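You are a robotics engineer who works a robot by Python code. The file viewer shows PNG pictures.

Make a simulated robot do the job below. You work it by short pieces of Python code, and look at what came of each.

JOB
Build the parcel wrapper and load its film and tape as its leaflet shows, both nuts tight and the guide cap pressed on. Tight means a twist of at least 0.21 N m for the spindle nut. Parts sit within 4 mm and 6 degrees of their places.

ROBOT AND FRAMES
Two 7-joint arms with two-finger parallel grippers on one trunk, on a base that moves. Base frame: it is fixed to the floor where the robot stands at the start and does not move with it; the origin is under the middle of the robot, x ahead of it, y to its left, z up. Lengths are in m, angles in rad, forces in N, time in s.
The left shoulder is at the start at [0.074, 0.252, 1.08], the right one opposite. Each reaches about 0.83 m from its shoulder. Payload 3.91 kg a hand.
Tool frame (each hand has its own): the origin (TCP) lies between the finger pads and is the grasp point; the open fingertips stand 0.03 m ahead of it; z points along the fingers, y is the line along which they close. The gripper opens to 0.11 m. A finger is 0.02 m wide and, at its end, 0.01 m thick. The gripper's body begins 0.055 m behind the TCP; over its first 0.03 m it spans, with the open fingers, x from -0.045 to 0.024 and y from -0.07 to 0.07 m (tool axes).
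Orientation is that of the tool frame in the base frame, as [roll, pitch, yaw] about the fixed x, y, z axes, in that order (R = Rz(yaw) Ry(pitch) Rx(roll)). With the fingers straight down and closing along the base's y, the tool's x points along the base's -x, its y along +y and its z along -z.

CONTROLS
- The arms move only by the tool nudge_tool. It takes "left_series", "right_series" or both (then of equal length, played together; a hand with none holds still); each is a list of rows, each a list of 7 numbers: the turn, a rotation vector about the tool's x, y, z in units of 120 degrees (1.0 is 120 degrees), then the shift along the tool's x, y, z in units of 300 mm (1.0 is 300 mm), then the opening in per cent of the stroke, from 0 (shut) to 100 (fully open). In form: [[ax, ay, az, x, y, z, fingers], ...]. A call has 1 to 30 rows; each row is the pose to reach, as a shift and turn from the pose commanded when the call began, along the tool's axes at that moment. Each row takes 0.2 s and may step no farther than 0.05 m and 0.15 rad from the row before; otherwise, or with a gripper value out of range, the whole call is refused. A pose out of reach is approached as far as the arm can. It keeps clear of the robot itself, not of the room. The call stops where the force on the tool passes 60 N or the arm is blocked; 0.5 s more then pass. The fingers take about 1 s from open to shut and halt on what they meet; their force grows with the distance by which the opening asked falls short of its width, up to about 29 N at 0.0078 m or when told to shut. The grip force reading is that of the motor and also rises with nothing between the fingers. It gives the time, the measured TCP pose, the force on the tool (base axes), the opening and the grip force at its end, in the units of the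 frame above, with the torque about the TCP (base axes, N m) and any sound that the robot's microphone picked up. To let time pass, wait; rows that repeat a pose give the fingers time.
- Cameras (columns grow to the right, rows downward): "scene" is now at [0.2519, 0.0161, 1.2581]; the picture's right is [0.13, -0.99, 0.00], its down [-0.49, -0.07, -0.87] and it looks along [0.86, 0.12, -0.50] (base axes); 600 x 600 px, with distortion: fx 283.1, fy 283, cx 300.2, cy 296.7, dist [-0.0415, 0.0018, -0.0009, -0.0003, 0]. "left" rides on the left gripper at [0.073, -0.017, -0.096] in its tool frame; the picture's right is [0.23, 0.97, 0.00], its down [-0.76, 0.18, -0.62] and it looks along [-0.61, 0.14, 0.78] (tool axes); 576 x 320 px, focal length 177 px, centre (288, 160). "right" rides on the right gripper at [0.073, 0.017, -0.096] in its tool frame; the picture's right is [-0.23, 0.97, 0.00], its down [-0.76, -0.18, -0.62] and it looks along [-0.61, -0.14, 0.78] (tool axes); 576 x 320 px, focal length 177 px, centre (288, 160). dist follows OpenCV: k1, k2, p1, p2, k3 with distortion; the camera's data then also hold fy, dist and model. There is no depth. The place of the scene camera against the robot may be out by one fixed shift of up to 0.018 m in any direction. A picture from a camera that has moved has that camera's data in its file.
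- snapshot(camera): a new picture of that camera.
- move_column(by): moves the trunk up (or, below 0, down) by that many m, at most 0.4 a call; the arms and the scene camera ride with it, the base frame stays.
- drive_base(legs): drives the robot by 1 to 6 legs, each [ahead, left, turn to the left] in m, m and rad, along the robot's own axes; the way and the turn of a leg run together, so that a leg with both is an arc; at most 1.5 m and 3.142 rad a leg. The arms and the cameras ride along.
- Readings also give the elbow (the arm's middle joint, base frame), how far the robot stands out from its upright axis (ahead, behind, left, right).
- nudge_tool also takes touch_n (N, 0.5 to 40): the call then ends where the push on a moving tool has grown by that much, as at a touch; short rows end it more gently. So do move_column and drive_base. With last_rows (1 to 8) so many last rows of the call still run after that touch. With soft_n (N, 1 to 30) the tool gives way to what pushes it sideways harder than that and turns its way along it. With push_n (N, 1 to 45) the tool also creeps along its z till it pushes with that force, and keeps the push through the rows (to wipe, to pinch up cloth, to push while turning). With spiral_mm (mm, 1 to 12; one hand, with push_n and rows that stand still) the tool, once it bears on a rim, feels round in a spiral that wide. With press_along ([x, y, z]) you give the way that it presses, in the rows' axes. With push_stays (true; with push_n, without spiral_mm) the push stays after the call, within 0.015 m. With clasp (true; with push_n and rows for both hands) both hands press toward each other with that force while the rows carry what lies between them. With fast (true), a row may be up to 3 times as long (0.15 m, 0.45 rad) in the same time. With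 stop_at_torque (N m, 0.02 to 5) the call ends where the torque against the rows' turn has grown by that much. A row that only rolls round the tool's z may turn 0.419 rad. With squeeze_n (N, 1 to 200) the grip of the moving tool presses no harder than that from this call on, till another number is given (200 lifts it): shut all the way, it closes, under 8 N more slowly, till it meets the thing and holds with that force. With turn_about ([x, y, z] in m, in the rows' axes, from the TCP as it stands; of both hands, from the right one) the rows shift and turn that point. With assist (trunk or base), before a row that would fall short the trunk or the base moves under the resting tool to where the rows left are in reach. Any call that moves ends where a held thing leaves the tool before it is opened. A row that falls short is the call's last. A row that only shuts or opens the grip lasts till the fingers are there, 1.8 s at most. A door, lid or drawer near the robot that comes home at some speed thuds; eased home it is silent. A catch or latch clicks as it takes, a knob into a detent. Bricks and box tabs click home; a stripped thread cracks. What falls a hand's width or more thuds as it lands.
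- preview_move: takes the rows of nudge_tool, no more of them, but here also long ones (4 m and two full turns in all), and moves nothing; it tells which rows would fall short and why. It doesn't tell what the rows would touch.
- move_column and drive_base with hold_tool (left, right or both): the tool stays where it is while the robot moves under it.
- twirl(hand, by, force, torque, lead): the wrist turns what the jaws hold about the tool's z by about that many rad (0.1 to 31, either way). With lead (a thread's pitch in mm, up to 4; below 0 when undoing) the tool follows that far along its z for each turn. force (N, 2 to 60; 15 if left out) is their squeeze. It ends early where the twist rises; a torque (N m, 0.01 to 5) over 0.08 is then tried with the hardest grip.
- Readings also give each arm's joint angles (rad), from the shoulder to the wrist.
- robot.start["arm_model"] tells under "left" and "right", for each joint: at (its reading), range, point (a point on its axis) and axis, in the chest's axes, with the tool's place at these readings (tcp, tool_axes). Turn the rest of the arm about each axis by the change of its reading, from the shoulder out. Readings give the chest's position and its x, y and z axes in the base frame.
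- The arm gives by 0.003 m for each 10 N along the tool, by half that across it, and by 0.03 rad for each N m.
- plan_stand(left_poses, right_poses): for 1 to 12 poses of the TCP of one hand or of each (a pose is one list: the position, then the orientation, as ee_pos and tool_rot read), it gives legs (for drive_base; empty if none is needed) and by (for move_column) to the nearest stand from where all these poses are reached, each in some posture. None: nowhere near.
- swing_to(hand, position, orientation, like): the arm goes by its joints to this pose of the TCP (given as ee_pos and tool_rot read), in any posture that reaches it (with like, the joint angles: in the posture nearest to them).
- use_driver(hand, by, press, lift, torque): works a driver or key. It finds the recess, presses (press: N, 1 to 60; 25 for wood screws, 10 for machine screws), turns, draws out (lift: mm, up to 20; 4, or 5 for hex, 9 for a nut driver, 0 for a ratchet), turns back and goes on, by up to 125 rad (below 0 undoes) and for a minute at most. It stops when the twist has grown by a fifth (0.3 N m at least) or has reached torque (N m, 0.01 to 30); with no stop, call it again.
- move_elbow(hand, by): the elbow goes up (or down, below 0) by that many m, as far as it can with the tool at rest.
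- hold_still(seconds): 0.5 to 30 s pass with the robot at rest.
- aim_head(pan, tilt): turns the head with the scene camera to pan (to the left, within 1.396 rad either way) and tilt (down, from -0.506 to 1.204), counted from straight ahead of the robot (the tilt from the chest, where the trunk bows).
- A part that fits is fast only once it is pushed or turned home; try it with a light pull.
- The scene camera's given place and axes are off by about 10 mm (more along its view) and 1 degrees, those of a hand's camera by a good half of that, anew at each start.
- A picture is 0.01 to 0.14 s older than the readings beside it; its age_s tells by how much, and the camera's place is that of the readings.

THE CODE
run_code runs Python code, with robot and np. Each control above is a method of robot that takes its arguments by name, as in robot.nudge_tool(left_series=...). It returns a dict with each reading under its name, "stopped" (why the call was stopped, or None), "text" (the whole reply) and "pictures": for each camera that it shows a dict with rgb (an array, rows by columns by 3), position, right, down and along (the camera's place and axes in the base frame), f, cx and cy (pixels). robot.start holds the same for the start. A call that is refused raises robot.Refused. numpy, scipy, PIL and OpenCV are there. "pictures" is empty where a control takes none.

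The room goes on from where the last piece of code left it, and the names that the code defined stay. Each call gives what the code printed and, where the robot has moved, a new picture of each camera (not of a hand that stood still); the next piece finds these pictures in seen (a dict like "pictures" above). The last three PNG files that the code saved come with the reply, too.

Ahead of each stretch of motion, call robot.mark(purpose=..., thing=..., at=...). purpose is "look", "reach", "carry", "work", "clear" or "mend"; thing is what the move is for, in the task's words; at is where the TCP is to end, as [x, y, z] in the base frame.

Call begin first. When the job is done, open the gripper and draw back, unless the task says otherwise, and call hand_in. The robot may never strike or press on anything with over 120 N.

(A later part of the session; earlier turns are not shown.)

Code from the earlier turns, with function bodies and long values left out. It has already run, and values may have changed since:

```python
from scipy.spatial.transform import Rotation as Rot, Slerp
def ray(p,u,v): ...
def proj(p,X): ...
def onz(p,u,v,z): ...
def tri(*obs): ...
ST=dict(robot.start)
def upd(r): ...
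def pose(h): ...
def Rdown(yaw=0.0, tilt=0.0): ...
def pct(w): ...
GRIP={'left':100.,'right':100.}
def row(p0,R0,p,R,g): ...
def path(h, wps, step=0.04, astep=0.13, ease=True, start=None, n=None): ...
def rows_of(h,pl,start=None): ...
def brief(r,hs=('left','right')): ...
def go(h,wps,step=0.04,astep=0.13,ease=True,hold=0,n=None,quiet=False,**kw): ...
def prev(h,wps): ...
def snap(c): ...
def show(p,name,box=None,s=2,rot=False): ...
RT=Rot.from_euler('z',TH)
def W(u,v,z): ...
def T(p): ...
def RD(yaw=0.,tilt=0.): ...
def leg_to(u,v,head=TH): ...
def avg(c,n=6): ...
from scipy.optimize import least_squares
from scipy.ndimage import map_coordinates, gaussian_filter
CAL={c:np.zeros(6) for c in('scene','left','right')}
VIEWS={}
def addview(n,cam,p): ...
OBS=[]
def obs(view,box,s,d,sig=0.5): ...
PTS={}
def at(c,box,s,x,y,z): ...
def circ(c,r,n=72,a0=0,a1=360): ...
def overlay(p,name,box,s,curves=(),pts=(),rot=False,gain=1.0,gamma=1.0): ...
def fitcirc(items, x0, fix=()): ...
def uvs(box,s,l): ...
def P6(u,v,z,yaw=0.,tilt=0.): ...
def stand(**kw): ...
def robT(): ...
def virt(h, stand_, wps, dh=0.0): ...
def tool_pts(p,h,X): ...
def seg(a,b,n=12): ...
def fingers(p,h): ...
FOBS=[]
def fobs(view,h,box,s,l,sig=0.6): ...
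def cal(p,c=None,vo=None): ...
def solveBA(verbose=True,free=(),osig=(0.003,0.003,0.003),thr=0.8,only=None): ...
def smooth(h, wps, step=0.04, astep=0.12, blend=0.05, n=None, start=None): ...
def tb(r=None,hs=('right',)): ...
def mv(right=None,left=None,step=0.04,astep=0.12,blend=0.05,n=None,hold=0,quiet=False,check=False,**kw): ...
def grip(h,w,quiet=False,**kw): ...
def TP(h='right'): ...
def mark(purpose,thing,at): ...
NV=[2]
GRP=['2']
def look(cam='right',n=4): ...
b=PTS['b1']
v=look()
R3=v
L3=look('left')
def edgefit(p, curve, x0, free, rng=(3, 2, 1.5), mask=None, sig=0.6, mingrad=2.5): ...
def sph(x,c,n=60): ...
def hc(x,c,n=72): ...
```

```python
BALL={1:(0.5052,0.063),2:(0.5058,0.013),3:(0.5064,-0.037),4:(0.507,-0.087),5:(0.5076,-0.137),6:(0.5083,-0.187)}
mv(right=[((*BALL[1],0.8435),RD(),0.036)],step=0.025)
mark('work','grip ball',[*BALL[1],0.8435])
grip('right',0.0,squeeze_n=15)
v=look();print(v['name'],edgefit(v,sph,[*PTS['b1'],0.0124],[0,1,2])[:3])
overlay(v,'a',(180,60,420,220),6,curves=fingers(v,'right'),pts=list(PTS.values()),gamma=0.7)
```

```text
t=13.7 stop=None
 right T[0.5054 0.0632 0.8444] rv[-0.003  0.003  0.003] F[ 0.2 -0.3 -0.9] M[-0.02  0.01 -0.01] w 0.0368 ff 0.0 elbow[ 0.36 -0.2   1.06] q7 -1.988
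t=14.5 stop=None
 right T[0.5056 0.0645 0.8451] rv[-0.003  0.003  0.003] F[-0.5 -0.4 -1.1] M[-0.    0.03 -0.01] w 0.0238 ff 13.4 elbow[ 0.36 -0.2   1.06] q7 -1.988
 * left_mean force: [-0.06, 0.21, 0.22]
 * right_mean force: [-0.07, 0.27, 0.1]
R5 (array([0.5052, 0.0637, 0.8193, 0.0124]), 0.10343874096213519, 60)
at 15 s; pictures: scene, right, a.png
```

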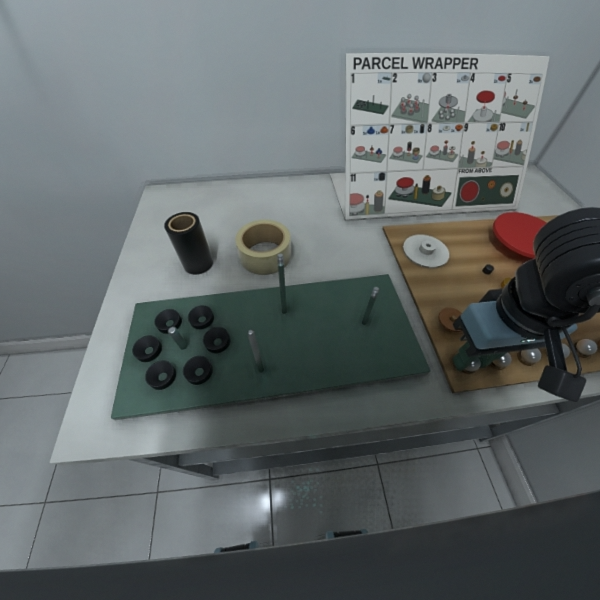

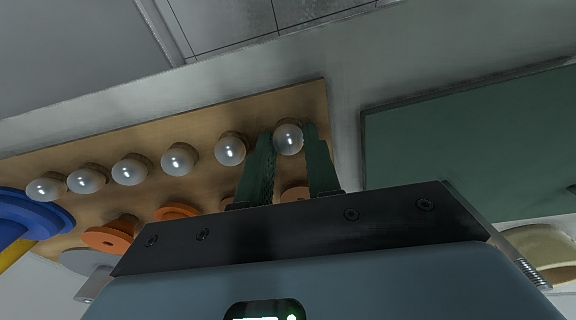

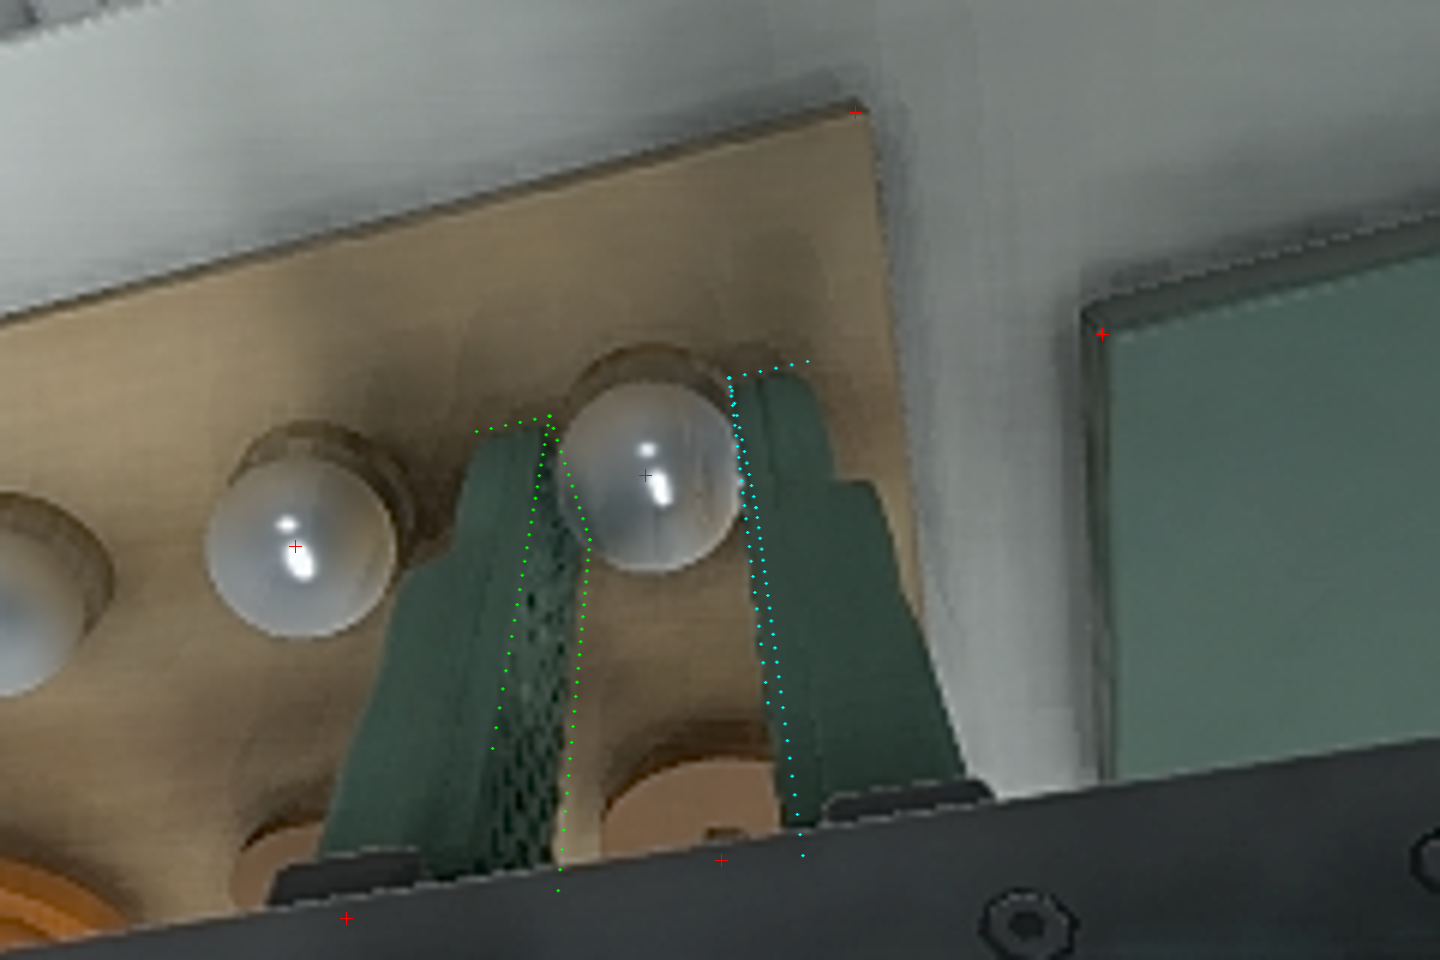

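```python
def boxpts(x,y,z,d=0.005):
    g=[np.linspace(a,b,max(2,int(np.ceil(abs(b-a)/d))+1)) for a,b in(x,y,z)]
    P=np.stack(np.meshgrid(*g,indexing='ij'),-1);m=np.zeros(P.shape[:3],bool);m[[0,-1]]=1;m[:,[0,-1]]=1;m[:,:,[0,-1]]=1;return P[m]
def boxedges(x,y,z):
    E=[]
    for a in x:
        for b in y: E.append(seg([a,b,z[0]],[a,b,z[1]]))
        for c in z: E.append(seg([a,y[0],c],[a,y[1],c]))
    for b in y:
        for c in z: E.append(seg([x[0],b,c],[x[1],b,c]))
    return np.vstack(E)
def handboxes(w,h='right'):
    B={}
    for s in(-1,1):
        B['tip%d'%s]=((-.01,.01),(s*w/2,s*(w/2+.01)),(.008,.03));B['fing%d'%s]=((-.011,.011),(s*w/2,s*(w/2+.02)),(-.055,.008))
    B['body']=((-.045,.024),(-.07,.07),(-.085,-.055));B['upper']=((-.05,.045),(-.06,.06),(-.2,-.085))
    B['cam']=((.055,.11),(-.02,.04) if h=='right' else(-.04,.02),(-.135,-.08))
    return B
OBST={'guide':(0.5303,0.3698,0.005,0.81,0.922),'filmsp':(0.6276,0.33,0.004,0.81,0.942),'tapesp':(0.5932,0.2025,0.004,0.81,0.90),'pivot':(0.579,0.4872,0.007,0.81,0.86),
 'filmroll':(0.752,0.481,0.029,0.8,0.905),'taperoll':(0.757,0.351,0.051,0.8,0.85),'yellow':(0.5945,-0.353,0.011,0.8,0.908),'blue':(0.5437,-0.2766,0.043,0.8,0.825),'blue2':(0.5437,-0.2766,0.016,0.8,0.858),
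 'grey':(0.705,-0.315,0.075,0.8,0.812),'grey2':(0.705,-0.315,0.02,0.8,0.86),'red':(0.743,-0.165,0.066,0.8,0.844),'cA':(0.5827,-0.0853,0.027,0.8,0.839),'cB':(0.5828,-0.1673,0.027,0.8,0.839)}
def sdf(X,skip=()):
    out={}
    for k,(u,v,r,z0,z1) in OBST.items():
        if k in skip: continue
        a=np.hypot(X[:,0]-u,X[:,1]-v)-r;b=np.maximum(X[:,2]-z1,z0-X[:,2])
        out[k]=(np.hypot(np.maximum(a,0),np.maximum(b,0))+np.minimum(np.maximum(a,b),0)).min()
    out['wall']=(X[:,1]+0.425).min();out['table']=np.where(X[:,0]>0.44,X[:,2]-np.where((X[:,1]>0.12)&(X[:,0]<0.70)&(X[:,0]>0.48),0.81,0.803),1).min()
    out['leaflet']=np.where((X[:,1]<0.19)&(X[:,1]>-0.26)&(X[:,2]<1.15),0.86+0.25*(X[:,2]-0.8)-X[:,0],1).min()
    return out
def clear(h,wps,held=None,skip=(),lim=0.015,start=None,**kw):
    pl=smooth(h,wps,step=0.012,astep=0.08,start=start,**kw);best={}
    for p,Rr,g in pl:
        w=max(g/100*0.11,ST[h+'_width'] if g<1 else 0)
        parts={k:boxpts(*b) for k,b in handboxes(w,h).items()}
        if held is not None: parts['held']=held
        for pn,X in parts.items():
            for k,d in sdf(T(p+Rr.apply(X)),skip).items():
                if d<best.get(k,(9,))[0]: best[k]=(round(float(d),4),pn,T(p).round(3))
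    print('clearance',{k:b for k,b in best.items() if b[0]<lim})
S5=look('scene')
overlay(S5,'a',(420,200,600,420),6,curves=[tool_pts(S5,'right',boxedges(*b)) for b in handboxes(0.024).values()],gamma=0.55)
CUP={i:0.5*(PTS['k%d'%i][:2]+np.array([0.5787,0.4873])+0.052*np.array([np.cos(a),np.sin(a)])) for i,a in zip(range(1,7),np.radians(-87.2+60*np.arange(6)))}
print(CUP)
ballpts=boxpts((-.0125,.0125),(-.0125,.0125),(.013,.0385))
YC=0.55
def ballpath(k,z=0.875):
    p=TP();c=CUP[k]
    return [((p[0],p[1],0.90),RD()),((0.52,0.2,0.985),RD(0.2)),((0.5*(0.53+c[0]),0.40,0.985),RD(0.5)),((c[0],c[1],0.96),RD(YC)),((c[0],c[1],z),RD(YC))]
for k in CUP: print(k,end=' ');clear('right',ballpath(k,0.8545),ballpts)
mv(right=ballpath(3),check='only')
```

```text
{1: array([0.5812, 0.4354]), 2: array([0.6251, 0.4637]), 3: array([0.6225, 0.5154]), 4: array([0.5762, 0.5393]), 5: array([0.5323, 0.5108]), 6: array([0.5349, 0.4591])}
1 clearance {'guide': (0.0133, 'cam', array([0.581, 0.435, 0.854])), 'pivot': (0.0125, 'fing1', array([0.581, 0.435, 0.859])), 'table': (0.006, 'held', array([0.581, 0.435, 0.854]))}
2 clearance {'pivot': (0.0131, 'fing1', array([0.625, 0.464, 0.859])), 'table': (0.006, 'held', array([0.625, 0.464, 0.854]))}
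3 clearance {'table': (0.006, 'held', array([0.622, 0.515, 0.854]))}
4 clearance {'pivot': (0.0127, 'fing-1', array([0.576, 0.539, 0.854])), 'table': (0.006, 'held', array([0.576, 0.539, 0.854]))}
5 clearance {'pivot': (0.0137, 'fing-1', array([0.532, 0.511, 0.859])), 'table': (0.006, 'held', array([0.532, 0.511, 0.854]))}
6 clearance {'table': (0.006, 'held', array([0.535, 0.459, 0.854]))}
17 right hand would fall short: row 15, 16, 17 (row 15: the arm would meet the robot's body; short by 0.013 m and 0.0 rad; another posture of the arm reaches the last pose; with assist the robot looks for a place from which the rows are in reach)
at 15 s; pictures: scene, a.png
```

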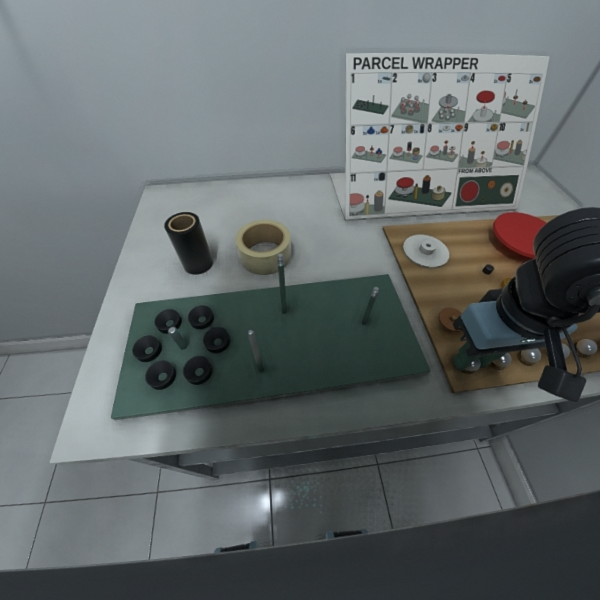

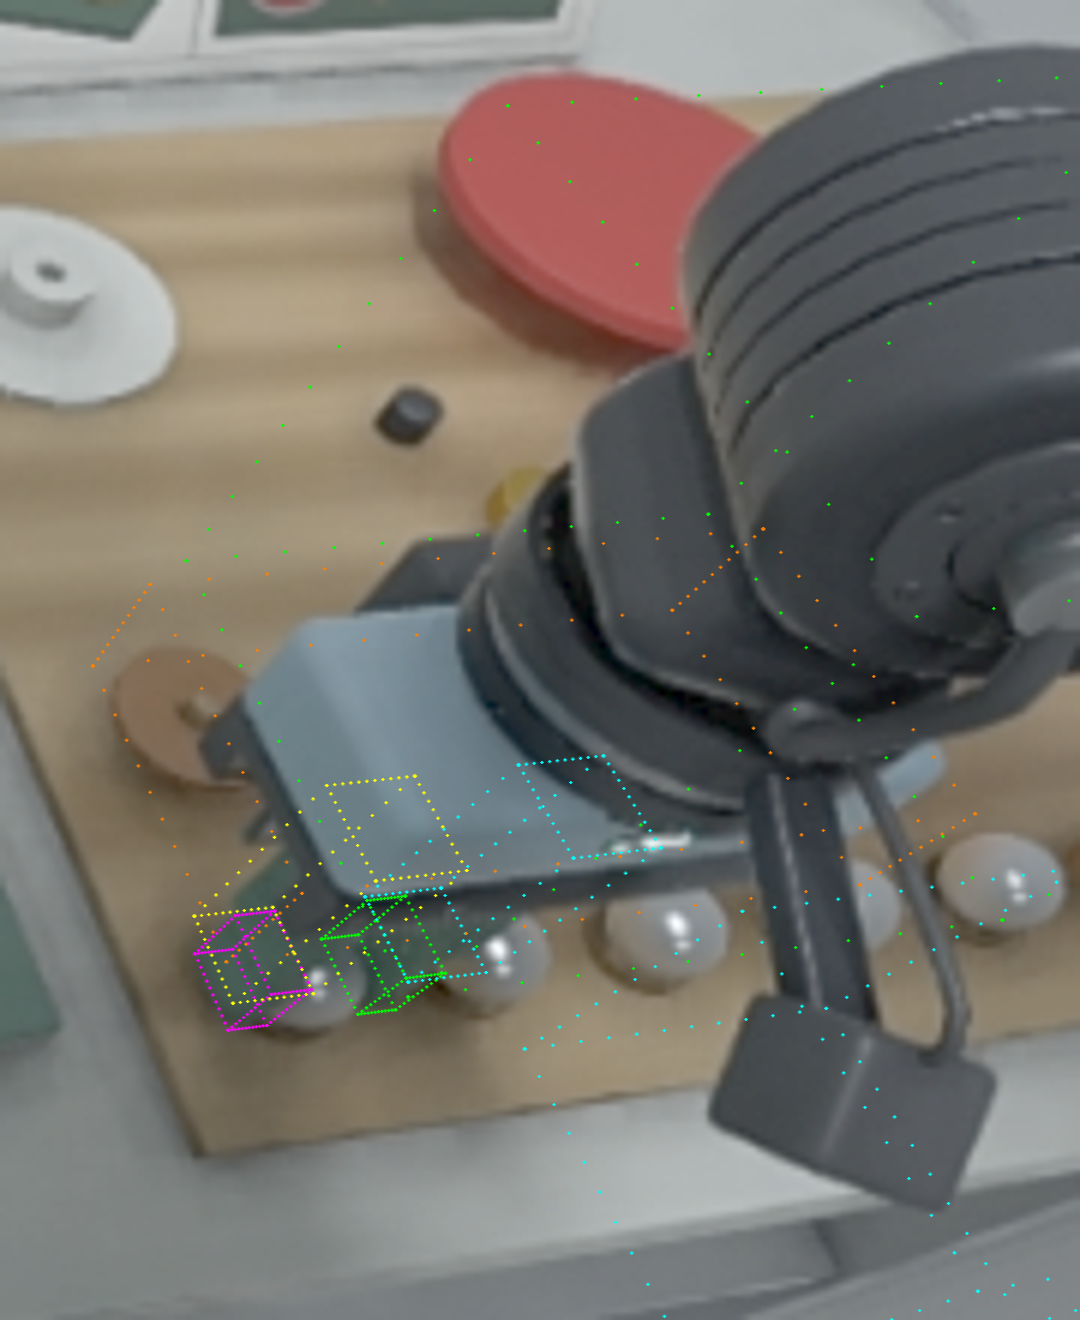

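```python
def pv(h,wps,shift=(0,0),**kw):
    # preview; with shift, as if the robot stood shifted by (du,dv)
    ww=[((w[0][0]-shift[0],w[0][1]-shift[1],w[0][2]),)+tuple(w[1:]) for w in wps]
    pl=smooth(h,ww,**kw)
    t=robot.preview_move(**{h+'_series':rows_of(h,pl)})['text'];return 'ok' if 'every row' in t else t[28:170]
for k in CUP:
    for yc in(0.0,0.55,0.9):
        YC=yc;print(k,yc,pv('right',ballpath(k,0.8545)))
YC=0.55
for sh in[(0,0.03),(0,0.05),(0.02,0.03)]:
    print(sh,[pv('right',ballpath(k,0.8545),sh)[:70] for k in(3,4,5)],pv('right',[((0.505,0.06,0.92),RD()),((0.508,-0.187,0.92),RD()),((0.508,-0.187,0.844),RD())],sh))
```

```text
1 0.0 ok
1 0.55 ok
1 0.9 ok
2 0.0 ok
2 0.55 ok
2 0.9 ok
3 0.0  row 16 (row 16: the arm would meet the robot's body; short by 0.029 m and 0.0 rad; another posture of the arm reaches the last pose; with ass
3 0.55  row 15 (row 15: the arm would meet the robot's body; short by 0.028 m and 0.0 rad; another posture of the arm reaches the last pose; with ass
3 0.9  row 15, 16 (row 15: the arm would meet the robot's body; short by 0.004 m and 0.017 rad; another posture of the arm reaches the last pose; wi
4 0.0  row 15, 16, 17, 18 (row 15: the arm would meet the robot's body; short by 0.024 m and 0.087 rad; no clear posture reaches the last pose from 
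4 0.55  row 15, 16, 17, 18 (row 15: the arm would meet the robot's body; short by 0.025 m and 0.0 rad; no clear posture reaches the last pose from he
4 0.9  row 15, 16, 17, 18 (row 15: the arm would meet the robot's body; short by 0.023 m and 0.07 rad; no clear posture reaches the last pose from h
5 0.0 ok
5 0.55 ok
5 0.9 ok
6 0.0 ok
6 0.55 ok
6 0.9 ok
(0, 0.03) ['ok', 'ok', 'ok'] ok
(0, 0.05) ['ok', 'ok', 'ok']  row 9, 10, 11 (row 9: joint 7 at its end (1 is at the shoulder); short by 0.01 m and 0.0 rad; another posture of the arm reaches the last pos
(0.02, 0.03) ['ok', 'ok', 'ok'] ok
at 15 s; pictures: scene
```

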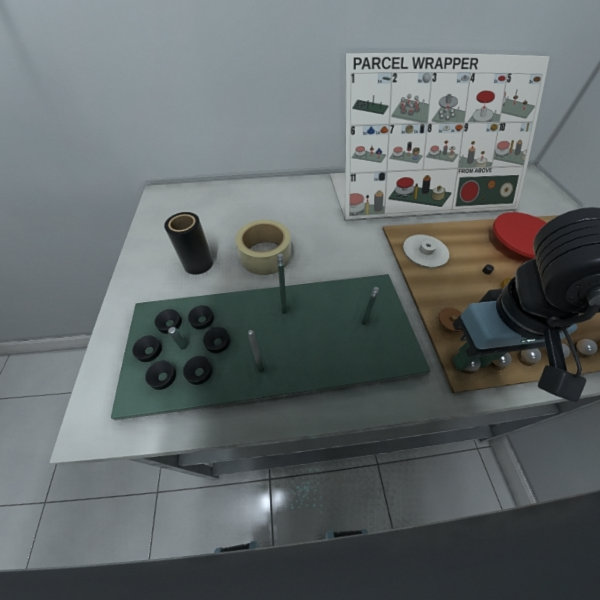

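```python
CUPR={1:(0.55,0),2:(0.55,0),3:(0.7,0.2),4:(0.5,0.25),5:(0.55,0),6:(0.55,0)}
def cuptcp(k,dz=0.,off=np.array([0,0,0.0258])):
    Rr=RD(*CUPR[k]);zc=0.8290+0.01*np.sin(CUPR[k][1])
    return np.array([*CUP[k],zc+dz])-T(Rr.apply(off)),Rr
def ballpath(k,dz=0.02,p=None):
    p=TP() if p is None else p;c,Rr=cuptcp(k)
    return [((p[0],p[1],0.90),RD()),((0.52,0.2,0.98),RD(0.2)),((0.5*(0.53+c[0]),0.40,0.98),RD(0.5,CUPR[k][1]*0.6)),((c[0],c[1],0.95),Rr),((c[0],c[1],c[2]+dz),Rr)]
for k in(3,4):
    print(k,pv('right',ballpath(k,0)));clear('right',ballpath(k,0),ballpts)
```

```text
3 ok
clearance {'table': (0.0061, 'held', array([0.619, 0.512, 0.856]))}
4 ok
clearance {'pivot': (0.0086, 'fing-1', array([0.571, 0.536, 0.856])), 'table': (0.0061, 'held', array([0.571, 0.536, 0.856]))}
at 15 s; pictures: scene
```

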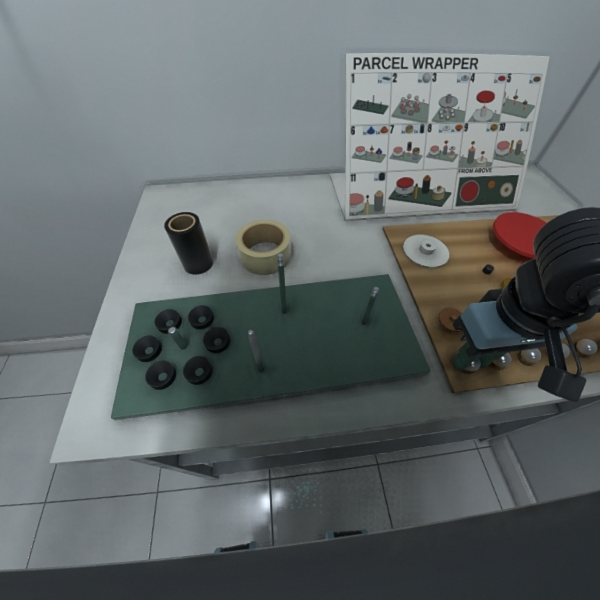

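```python
mark('carry','ball to its cup',cuptcp(3)[0])
mv(right=ballpath(3,0.03),check=True)
v=look();print(v['name'])
overlay(v,'a',(130,0,450,220),4.7,curves=[circ([*CUP[k],0.823],0.0195,40) for k in CUP],pts=list(PTS.values()),gamma=0.55)
```

```text
t=18.1 stop=None
 right T[0.6186 0.5133 0.8839] rv[ 0.074 -0.195  0.696] F[ 0.7  0.4 -0.8] M[0.01 0.02 0.02] w 0.0238 ff 13.1 elbow[0.55 0.18 1.08] q7 -2.3
R7
at 18 s; pictures: scene, right, a.png
```

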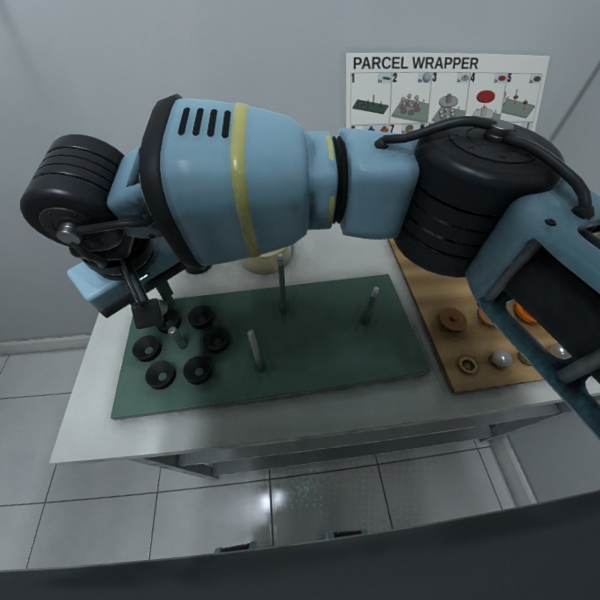

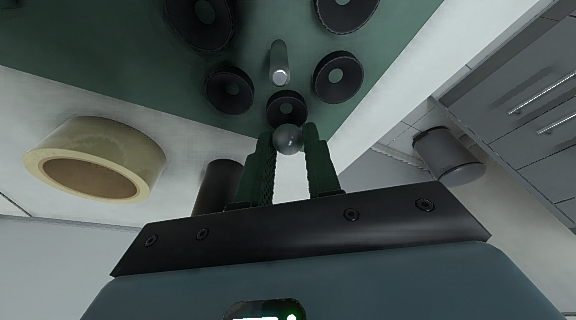

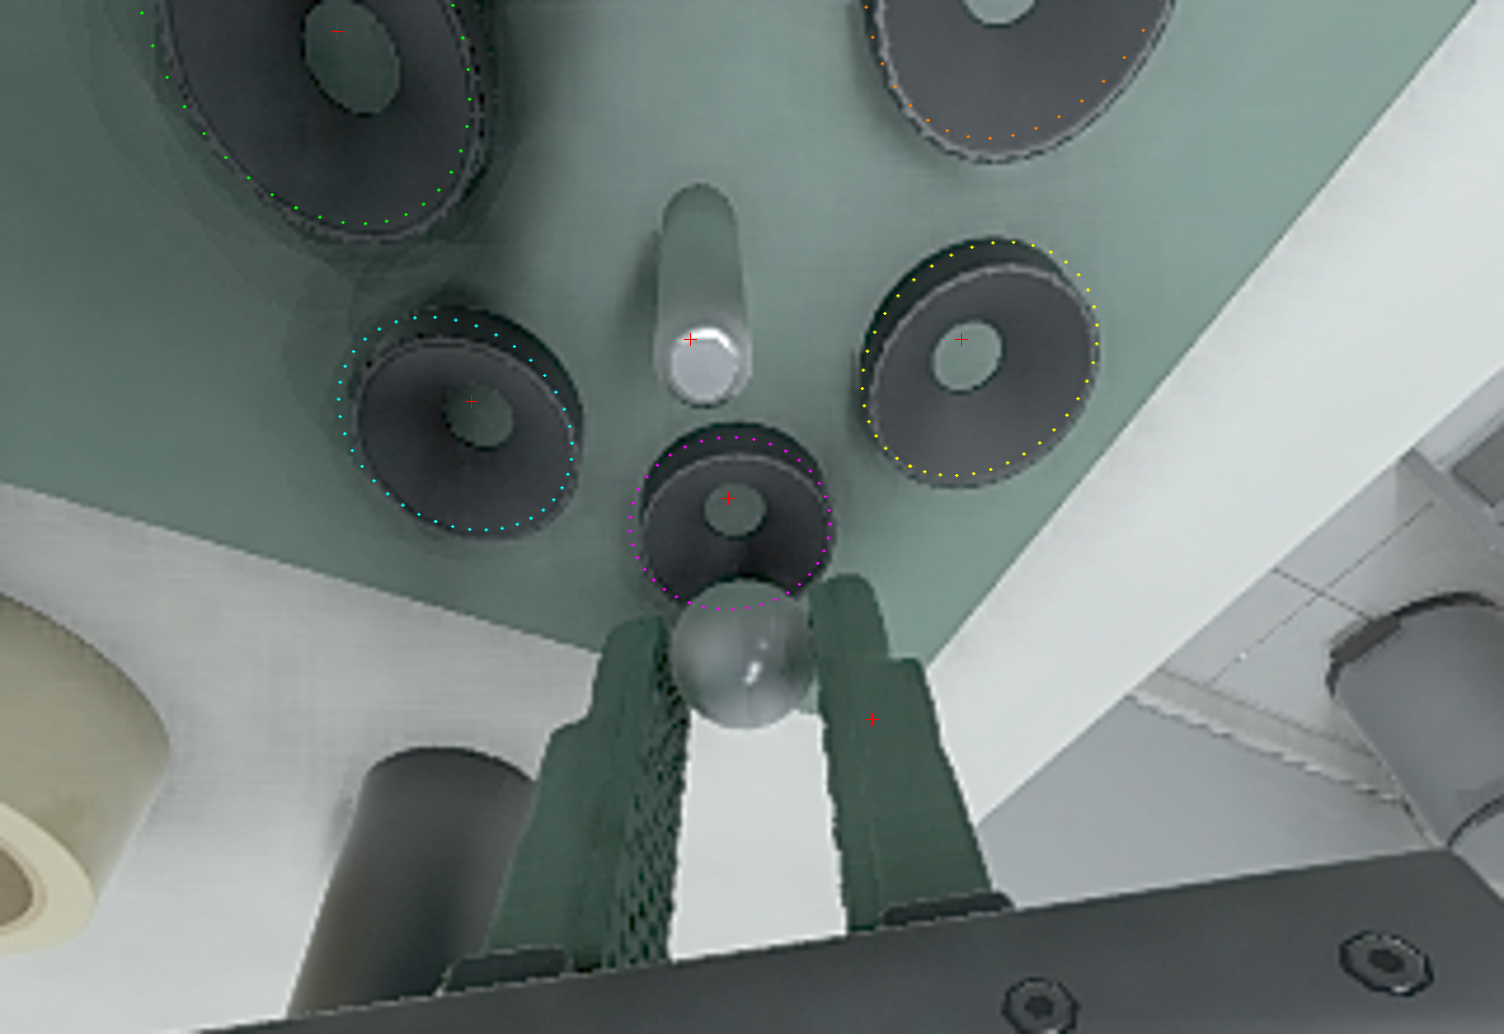

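```python
R7=v
obs('R7',(130,0),4.7,dict(k1=(352,54),k2=(478,414),k3=(735,510),k4=(968,356),pT=(704,364)),0.35)
def addfit(view,name,X,sig=0.25):
    u,v_=proj(cal(VIEWS[view]),X);OBS[:]=[o for o in OBS if not(o[0]==view and o[1]==name)];OBS.append((view,name,u,v_,sig))
for vn in('R2','R3','R5'):
    for i in range(1,7):
        if vn=='R5' and i==1: continue
        x,res,n_,_=edgefit(VIEWS[vn],sph,[*PTS['b%d'%i],0.0124],[0,1,3]);print(vn,i,x,round(res,2),n_)
        if res<0.25: addfit(vn,'b%d'%i,x[:3],0.3)
obs('R5',(180,60),6,dict(tFL=(866,111),FR=(1112,336)))
VP={}
def cal(p,c=None,vp=None):
    c=CAL[p['cam']] if c is None else c
    M=np.array([p['right'],p['down'],p['along']]).T
    U_,_,V_=np.linalg.svd(M);M=U_@V_
    q=dict(p);pos=RTi@(p['position']+M@c[:3]);M=RTi@M@Rot.from_rotvec(c[3:6]).as_matrix()
    if p['cam']=='scene': pos=pos+c[6:9]
    else: q['f']=p['f']*(1+c[6])
    vp=VP.get(p.get('name')) if vp is None else vp
    if vp is not None: pos=pos+vp[:3];M=Rot.from_rotvec(vp[3:]).as_matrix()@M
    q['position']=pos;q['right'],q['down'],q['along']=M.T
    return q
RTi=RT.inv().as_matrix()
for c_ in('left','right'): CAL[c_]=np.concatenate([CAL[c_][:6],[0]])
def solveBA(verbose=True,thr=0.8,ps=0.001,rs=0.003):
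    names=sorted({o[1] for o in OBS if sum(1 for q in OBS if q[1]==o[1])>=2});O=[o for o in OBS if o[1] in names]
    X0=[PTS[n] if n in PTS else tri(*[(cal(VIEWS[o[0]]),o[2],o[3]) for o in O if o[1]==n])[0] for n in names]
    cams=list(CAL);idx={n:i for i,n in enumerate(names)};of=np.cumsum([0]+[len(CAL[c]) for c in cams]);n0=of[-1]
    sg={'scene':np.array([.008]*3+[.014]*3+[.008]*3),'left':np.array([.004]*3+[.008]*3+[.005]),'right':np.array([.004]*3+[.008]*3+[.005])}
    vs=sorted({o[0] for o in O});byv={v:[o for o in O if o[0]==v] for v in vs};O=[o for v in vs for o in byv[v]];n1=n0+6*len(vs)
    pre={v:(np.array([idx[o[1]] for o in byv[v]]),np.array([o[2:4] for o in byv[v]]),np.array([o[4] for o in byv[v]])[:,None]) for v in vs}
    vsig=np.tile([ps]*3+[rs]*3,len(vs))
    def f(x):
        C={c:x[of[i]:of[i+1]] for i,c in enumerate(cams)};X=x[n1:].reshape(-1,3);G=x[n0:n1].reshape(-1,6)
        r=[((proj(cal(VIEWS[v],C[VIEWS[v]['cam']],G[i]),X[pre[v][0]])-pre[v][1])/pre[v][2]).ravel() for i,v in enumerate(vs)]
        r+=[(proj(cal(VIEWS[v],C[VIEWS[v]['cam']],np.zeros(6)),X_)-uv)/s_ for v,X_,uv,s_ in FOBS]
        return np.concatenate(r+[C[c]/sg[c] for c in cams]+[G.ravel()/vsig])
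    s=least_squares(f,np.concatenate([CAL[c] for c in cams]+[VP.get(v,np.zeros(6)) for v in vs]+X0),loss='soft_l1',f_scale=2,x_scale=0.001,max_nfev=12)
    cov=np.linalg.inv(s.jac.T@s.jac);sd=np.sqrt(np.diag(cov))
    for i,c in enumerate(cams): CAL[c]=s.x[of[i]:of[i+1]];print(c,CAL[c],sd[of[i]:of[i+1]])
    for i,v in enumerate(vs):
        VP[v]=s.x[n0+6*i:n0+6*i+6]
        if verbose is True: print(v,(VP[v]*1000).round(1))
    for n in names:
        PTS[n]=s.x[n1+3*idx[n]:n1+3+3*idx[n]]
        if verbose is True or (verbose and n in verbose): print(n,PTS[n],sd[n1+3*idx[n]:n1+3+3*idx[n]])
    r=s.fun[:2*len(O)].reshape(-1,2)*np.array([o[4] for o in O])[:,None];print('rms px',np.sqrt((r**2).mean()),'cost',s.cost)
    print('finger res',np.round(s.fun[2*len(O):2*len(O)+2*len(FOBS)]*0.6,1))
    for o,e in zip(O,r):
        if np.abs(e).max()>thr: print('  big',o[:2],e)
import time;t0=time.time();solveBA();print(time.time()-t0)
```

```text
R2 1 [0.5064 0.0636 0.8183 0.0124] 0.14 60
R2 2 [0.5067 0.0133 0.8181 0.0126] 0.13 58
R2 3 [ 0.5064 -0.0354  0.8182  0.0137] 0.32 59
R2 4 [ 0.5084 -0.088   0.8176  0.0123] 0.1 59
R2 5 [ 0.5093 -0.1385  0.8178  0.0121] 0.21 60
R2 6 [ 0.5097 -0.1886  0.8179  0.0123] 0.1 60
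R3 1 [0.5052 0.0629 0.8183 0.0124] 0.1 60
R3 2 [0.5059 0.013  0.8181 0.0124] 0.1 53
R3 3 [ 0.5065 -0.037   0.8182  0.0123] 0.1 58
R3 4 [ 0.5073 -0.0875  0.8176  0.0124] 0.13 58
R3 5 [ 0.5079 -0.1376  0.8178  0.0124] 0.11 60
R3 6 [ 0.5085 -0.1877  0.8179  0.0124] 0.19 58
R5 2 [0.5063 0.0139 0.8181 0.0125] 0.1 59
R5 3 [ 0.5068 -0.0363  0.8182  0.0124] 0.1 57
R5 4 [ 0.5078 -0.0873  0.8176  0.0125] 0.11 60
R5 5 [ 0.5083 -0.1372  0.8178  0.0125] 0.16 55
R5 6 [ 0.5087 -0.1872  0.8179  0.0125] 0.17 51
scene [ 0.0067 -0.0001  0.0002  0.0101  0.0175  0.0167 -0.0037 -0.0062 -0.0074] [0.0064 0.0046 0.005  0.0042 0.003  0.0028 0.0046 0.0064 0.005 ]
left [ 0.0014 -0.0044  0.     -0.0013  0.0017 -0.0108 -0.0013] [0.0005 0.0006 0.0009 0.0035 0.0026 0.0023 0.0034]
right [-0.0001 -0.0004  0.002   0.0091 -0.0026 -0.0005 -0.0004] [0.0004 0.0005 0.0008 0.0035 0.0024 0.002  0.0036]
L0 [-0.1  0.6 -0.3  0.1  0.5  1.4]
L1 [-0.4  0.6  0.2 -0.  -0.1  3.3]
L2 [ 0.4 -0.1  0.4 -0.7 -1.  -0.2]
R0 [-0.5 -0.1  0.4 -1.3  1.  -0.9]
R1 [ 0.6 -0.  -0.3 -0.1 -0.2 -0.4]
R2 [-0.3 -0.4 -0.1  2.1  2.7 -0.4]
R3 [ 0.3  1.   0.   0.3 -1.4  0.2]
R5 [ 0.5 -0.1 -0.4  0.4 -0.3  0.6]
R7 [-0.4 -1.3  0.2 -1.6 -0.1 -0.3]
S1 [-0.5  0.1  0.2  0.   1.1 -0.9]
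S2 [ 0.4 -0.2 -0.3 -0.1 -1.5 -0.1]
BL [0.6681 0.5815 0.8125] [0.0018 0.0013 0.0021]
BR [0.6903 0.1344 0.8115] [0.0014 0.001  0.0016]
FL [0.4825 0.5725 0.8117] [0.0011 0.0011 0.0018]
FR [0.5039 0.1255 0.809 ] [0.0008 0.0006 0.0011]
b1 [0.5059 0.0641 0.8185] [0.0008 0.0007 0.0012]
b2 [0.5064 0.0141 0.8182] [0.0009 0.0007 0.0012]
b3 [ 0.5068 -0.0356  0.8184] [0.0009 0.0009 0.0013]
b4 [ 0.5079 -0.0863  0.8176] [0.001  0.001  0.0013]
b5 [ 0.5089 -0.1371  0.817 ] [0.001  0.0011 0.0014]
b6 [ 0.5094 -0.187   0.8171] [0.0011 0.0012 0.0015]
bl [ 0.5445 -0.2766  0.8558] [0.0013 0.0018 0.0017]
cA [ 0.5832 -0.0844  0.8388] [0.0012 0.0011 0.0014]
cB [ 0.5835 -0.1665  0.8384] [0.0013 0.0014 0.0016]
fB [0.6278 0.3303 0.8138] [0.001  0.0008 0.0012]
fT [0.6271 0.3305 0.9429] [0.0009 0.0008 0.0009]
gB [0.5305 0.3707 0.8139] [0.0009 0.0008 0.0011]
gT [0.5307 0.3707 0.9228] [0.0008 0.0007 0.0009]
gr [ 0.7037 -0.3082  0.8589] [0.005  0.0064 0.0047]
k1 [0.5819 0.4364 0.8127] [0.001  0.0008 0.0016]
k2 [0.6251 0.4642 0.8137] [0.0015 0.0009 0.0022]
k3 [0.6226 0.5156 0.8144] [0.0015 0.001  0.0021]
k4 [0.5771 0.5397 0.813 ] [0.0011 0.0011 0.0019]
k5 [0.533  0.5111 0.8143] [0.0012 0.001  0.0019]
k6 [0.5355 0.4598 0.8135] [0.0011 0.0009 0.0018]
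n1 [ 0.6408 -0.0803  0.8193] [0.0015 0.0012 0.0016]
n2 [ 0.6389 -0.1304  0.8188] [0.0015 0.0014 0.0017]
pT [0.5794 0.4879 0.8615] [0.001  0.0008 0.0014]
tB [0.5939 0.2035 0.813 ] [0.0009 0.0007 0.0011]
tBL [0.8286 0.1022 0.805 ] [0.0033 0.0025 0.003 ]
tFL [0.4716 0.0982 0.8016] [0.0008 0.0006 0.0012]
tFR [ 0.4779 -0.4003  0.8032] [0.0016 0.003  0.0025]
tT [0.5926 0.2036 0.9014] [0.0008 0.0007 0.0009]
w1 [0.5812 0.06   0.8224] [0.0011 0.0007 0.0013]
w2 [ 0.5824 -0.01    0.8223] [0.0011 0.0009 0.0014]
wh [0.7471 0.0385 0.8228] [0.0018 0.0013 0.0018]
yT [ 0.5967 -0.3595  0.9022] [0.0028 0.0063 0.0035]
rms px 0.22830480440590797 cost 66.35946013471485
finger res [-0.4 -0.3  0.2  1.3 -0.3 -0.3 -0.1  0.9 -0.   0.2  0.1 -1.7  0.  -0.2 -0.5  1.7  0.7 -1.2  1.   0.6 -0.5 -0.6]
  big ('S1', 'tFL') [-0.3489  0.8491]
1.6567368507385254
at 18 s; pictures: none, as the robot has not moved
```

```python
for k,pl in{2:[(350,410),(380,355),(440,337),(520,365),(572,430),(578,490),(540,532),(480,540),(400,505)],4:[(865,400),(885,335),(950,275),(1030,262),(1090,300),(1098,370),(1050,450),(970,488),(890,465)],1:[(158,10),(190,115),(270,207),(370,241),(450,210),(485,120),(470,30)]}.items():
    print(k,fitcirc([('R7',uvs((130,0),4.7,pl))],[*PTS['k%d'%k][:2],0.824,0.0195],fix=(0,1)))
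cen=np.mean([PTS['k%d'%i][:2] for i in range(1,7)],0);print(cen)
CUP={i:PTS['k%d'%i][:2].copy() for i in range(1,7)}
```

```text
2 (array([0.6251, 0.4642, 0.8261, 0.0189]), 0.5522699412408261)
4 (array([0.5771, 0.5397, 0.8242, 0.0196]), 0.34187852344092495)
1 (array([0.5819, 0.4364, 0.8244, 0.0194]), 0.4891219654999245)
[0.5792 0.4878]
at 18 s; pictures: none, as the robot has not moved
```

```python
def cuptcp(k,dz=0.,off=np.array([0,0,0.0258])):
    Rr=RD(*CUPR[k]);zc=0.8305+0.01*np.sin(CUPR[k][1])
    return np.array([*CUP[k],zc+dz])-T(Rr.apply(off)),Rr
c,Rr=cuptcp(3);corr=VP['R7'][:3]
mv(right=[(c-corr,Rr)],step=0.015,touch_n=4)
v=look()
grip('right',0.033)
v2=look()
overlay(v,'a',(200,40,380,190),5,gamma=0.55);overlay(v2,'b',(200,40,380,190),5,gamma=0.55)
print(edgefit(v2,sph,[*CUP[3],0.825,0.0124],[0,1,2])[:3])
```

```text
t=19.7 stop=None
 right T[0.6179 0.5108 0.8577] rv[ 0.068 -0.192  0.701] F[ 1.1 -0.  -0.5] M[-0.02 -0.   -0.02] w 0.0238 ff 13.1 elbow[0.54 0.18 1.06] q7 -2.306
t=20.2 stop=None
 right T[0.6179 0.5109 0.8576] rv[ 0.068 -0.192  0.701] F[ 0.1 -0.7 -0.4] M[0.03 0.01 0.  ] w 0.0329 ff 0.1 elbow[0.54 0.18 1.06] q7 -2.306
 * left_mean force: [-0.16, 0.11, 0.07]
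 * right_mean force: [0.08, -0.03, -0.79]
(array([0.6251, 0.5172, 0.8246, 0.0124]), 0.11689338322179336, 56)
at 20 s; pictures: scene, right, a.png, b.png
```

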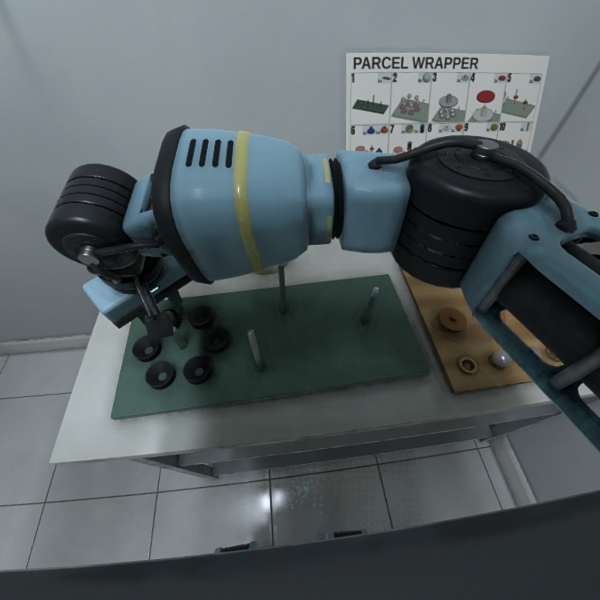

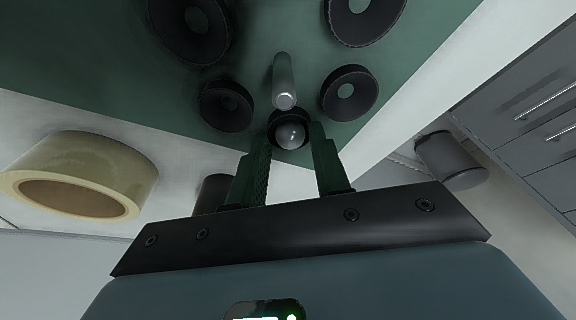

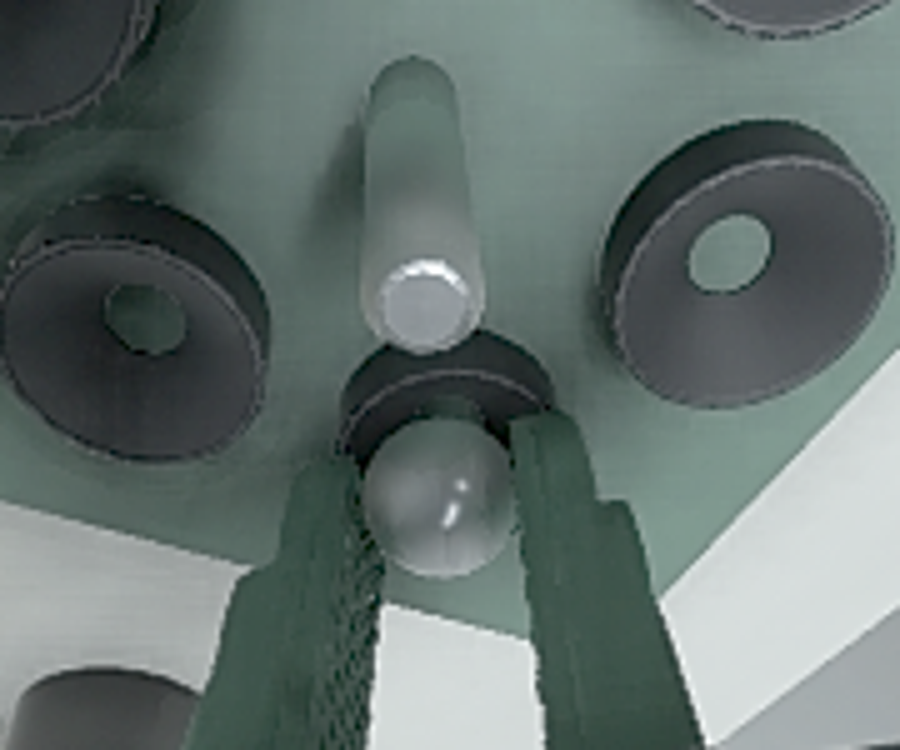

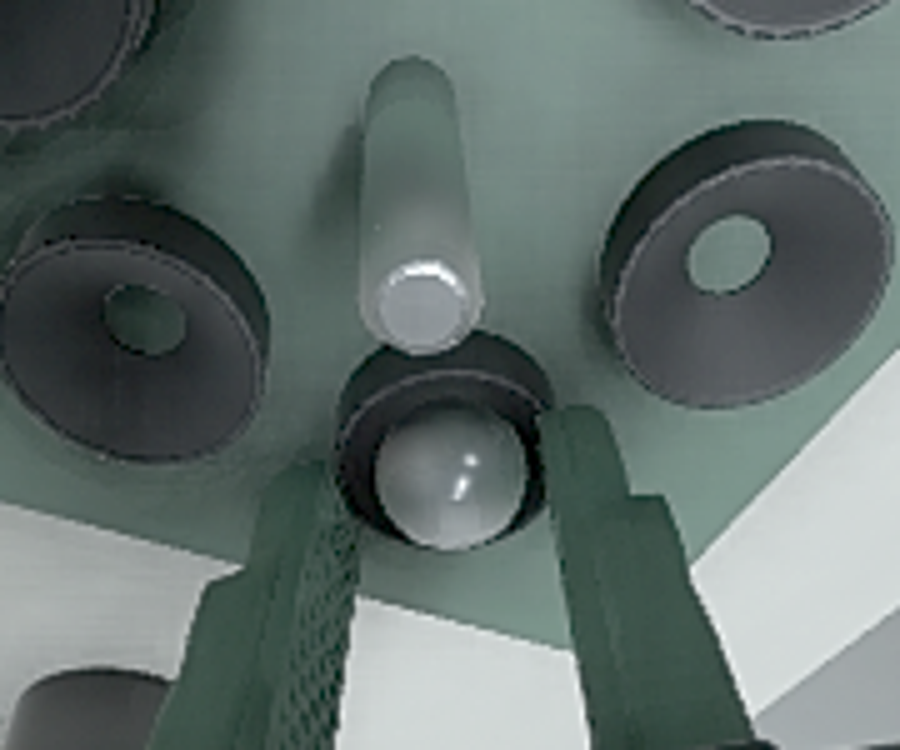

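```python
CMD={}
def meas(h): return np.array(ST[h+'_ee_pos'],float),Rot.from_euler('xyz',ST[h+'_tool_rot'])
def pose(h): return CMD[h] if h in CMD else meas(h)
def track(h,last,r,gain=0.3,reset=False):
    m=meas(h)
    if r['stopped'] or reset or 'short' in r['text'] or np.linalg.norm(m[0]-last[0])>0.006: CMD[h]=m;return
    e=(m[1]*last[1].inv()).as_rotvec();CMD[h]=(last[0]+gain*(m[0]-last[0]),Rot.from_rotvec(gain*e)*last[1]);ERR.append((T(m[0]-last[0])*1000,T(e)*1000))
ERR=[]
def mv(right=None,left=None,step=0.04,astep=0.12,blend=0.05,n=None,hold=0,quiet=False,check=False,gain=0.3,**kw):
    d={h:w for h,w in(('right',right),('left',left)) if w}
    pls={h:smooth(h,w,step,astep,blend,n) for h,w in d.items()};N=max(len(p) for p in pls.values())
    pls={h:smooth(h,w,step,astep,blend,N) for h,w in d.items()}
    ser={h+'_series':rows_of(h,p+[p[-1]]*hold) for h,p in pls.items()}
    assert N+hold<=30,N
    if check:
        t=robot.preview_move(**ser)['text']
        if check=='only': print(N,t);return
        if 'every row is in reach' not in t: raise RuntimeError(t)
    r=upd(robot.nudge_tool(**ser,**kw))
    for h,p in pls.items(): GRIP[h]=p[-1][2];track(h,p[-1],r,gain,reset=any(k in kw for k in('push_n','soft_n','assist')))
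    if not quiet or r['stopped']: tb(r,tuple(d))
    if r['stopped'] and not any(k in kw for k in('touch_n','push_n','stop_at_torque')): raise RuntimeError(r['stopped'])
    return r
def intool(v,X,h='right'):
    # table-frame point (as seen in view v) -> tool frame of that view
    st=v['st'];return Rot.from_euler('xyz',st[h+'_tool_rot']).inv().apply(W(*X)-np.array(st[h+'_ee_pos']))
def fetchball(i):
    p=TP();Rr=pose('right')[1];b=BALL[i]
    mark('clear','ball in its cup',(p[0],p[1],0.95))
    wps=[((p[0],p[1],0.955),Rr),((0.5*(0.53+p[0]),0.40,0.975),RD(0.45),0.038),((0.52,0.22,0.975),RD(0.2)),((b[0],b[1],0.92),RD()),((b[0],b[1],0.8435),RD())]
    clear('right',wps,lim=0.004)
    mark('reach','next ball',(*b,0.8435))
    mv(right=wps,check=True,step=0.045)
    v=look(n=2);x,res,n_,_=edgefit(v,sph,[*b,0.818,0.0124],[0,1,2]);o=intool(v,x[:3]);print('ball in tool',o,res)
    assert abs(o[0])<0.004 and abs(o[1])<0.004 and 0.021<o[2]<0.0275
    grip('right',0,squeeze_n=15,quiet=True);print('w',ST['right_width']);assert 0.022<ST['right_width']<0.026
    v=look(n=2);x,res,n_,_=edgefit(v,sph,[*b,0.818,0.0124],[0,1,2]);o=intool(v,x[:3]);print('held',o,res)
    return o
def placeball(k):
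    mark('carry','ball to its cup',cuptcp(k)[0])
    mv(right=ballpath(k,0.001),check=True,step=0.045)
    v=look(n=2);overlay(v,'a',(200,40,380,190),4,curves=[circ([*CUP[k],0.825],0.0193,40) for k in CUP],gamma=0.55)
    return v
o=fetchball(2);v=placeball(4);print(np.array(ERR).round(1).reshape(-1,6))
```

```text
clearance {}
t=23.8 stop=None
 right T[0.5066 0.0125 0.8437] rv[0.001 0.002 0.001] F[-0.3  0.6  0.5] M[-0.02  0.02 -0.03] w 0.038 ff 0.1 elbow[ 0.31 -0.22  1.06] q7 -2.189
ball in tool [0.0023 0.0023 0.0251] 0.11725065776364091
w 0.0241
held [0.0026 0.0009 0.0245] 0.10592919559018084
t=28.7 stop=None
 right T[0.571  0.5376 0.8589] rv[ 0.062 -0.245  0.496] F[-0.1 -0.1 -0.5] M[ 0.06 -0.02 -0.02] w 0.0241 ff 14.3 elbow[0.54 0.21 1.07] q7 -1.908
[[ 2.7 -1.6  0.7  2.6  5.   3.9]
 [-1.4  3.3 -0.3 -1.   0.6 -3.3]]
at 29 s; pictures: scene, right, a.png
```

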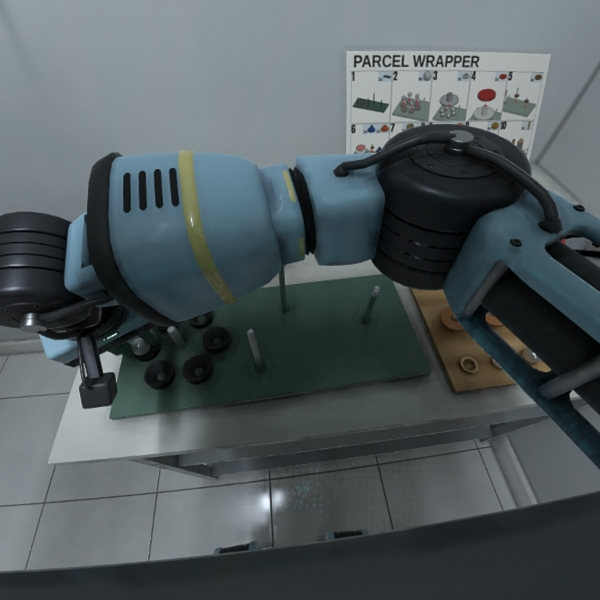

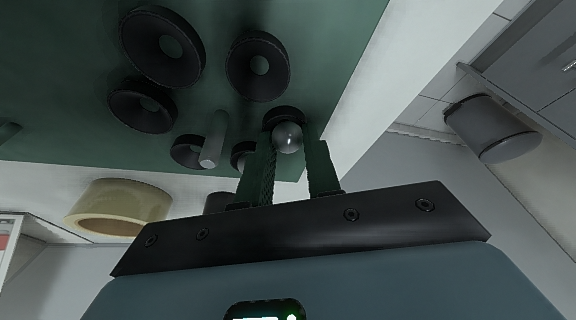

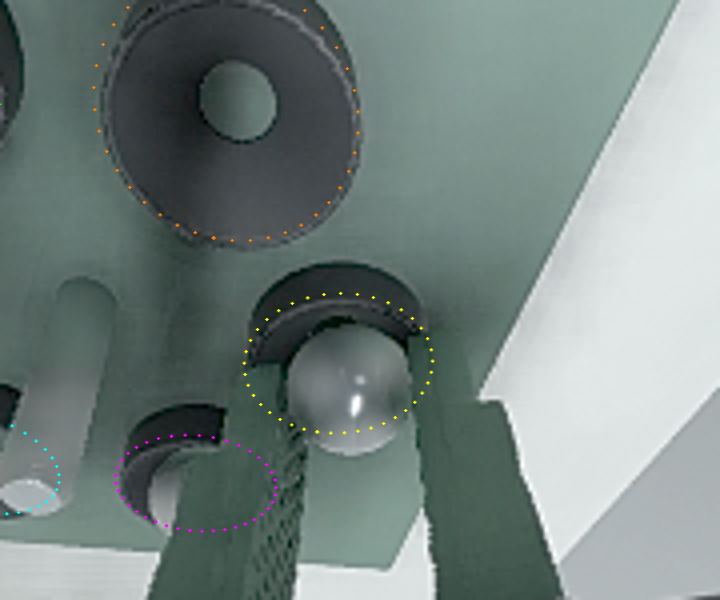

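```python
def release(k):
    mark('clear','ball in its cup',TP())
    grip('right',0.032,quiet=True)
    v=look(n=3);x,res,n_,_=edgefit(v,sph,[*CUP[k],0.825,0.0124],[0,1,2]);print('ball',k,x[:3],'off',(x[:2]-CUP[k]).round(4),res)
    overlay(v,'b',(200,40,380,190),4,curves=[circ([*CUP[k],0.825],0.0193,40) for k in CUP],gamma=0.55)
    return x
print(v['name']);Rk4=v
x=release(4);assert np.linalg.norm(x[:2]-CUP[4])<0.005
o=fetchball(3);v=placeball(2);print(v['name'],np.array(ERR).round(1).reshape(-1,6))
```

```text
R12
ball 4 [0.5766 0.54   0.8268] off [-0.0004  0.0003] 0.10739320894171045
clearance {}
t=33.4 stop=None
 right T[ 0.5064 -0.0368  0.8442] rv[0.    0.    0.001] F[-0.2 -0.4  0.3] M[-0.03 -0.01  0.02] w 0.0377 ff 0.1 elbow[ 0.27 -0.23  1.07] q7 -2.363
ball in tool [0.0003 0.0007 0.0252] 0.10004247122866106
w 0.0237
held [-0.0017 -0.0003  0.0255] 0.1038045257912375
t=38.4 stop=None
 right T[0.6264 0.4645 0.857 ] rv[-0.001  0.001  0.548] F[ 0.9 -0.  -0.1] M[ 0.03 -0.01 -0.03] w 0.0237 ff 14.4 elbow[0.55 0.17 1.06] q7 -2.286
R16 [[ 2.7 -1.6  0.7  2.6  5.   3.9]
 [-1.4  3.3 -0.3 -1.   0.6 -3.3]
 [ 0.1  0.6  2.2  1.6  0.   3.9]
 [ 4.4  1.2 -0.9 -5.1  1.5 -5.1]]
at 38 s; pictures: scene, right, b.png, a.png
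```

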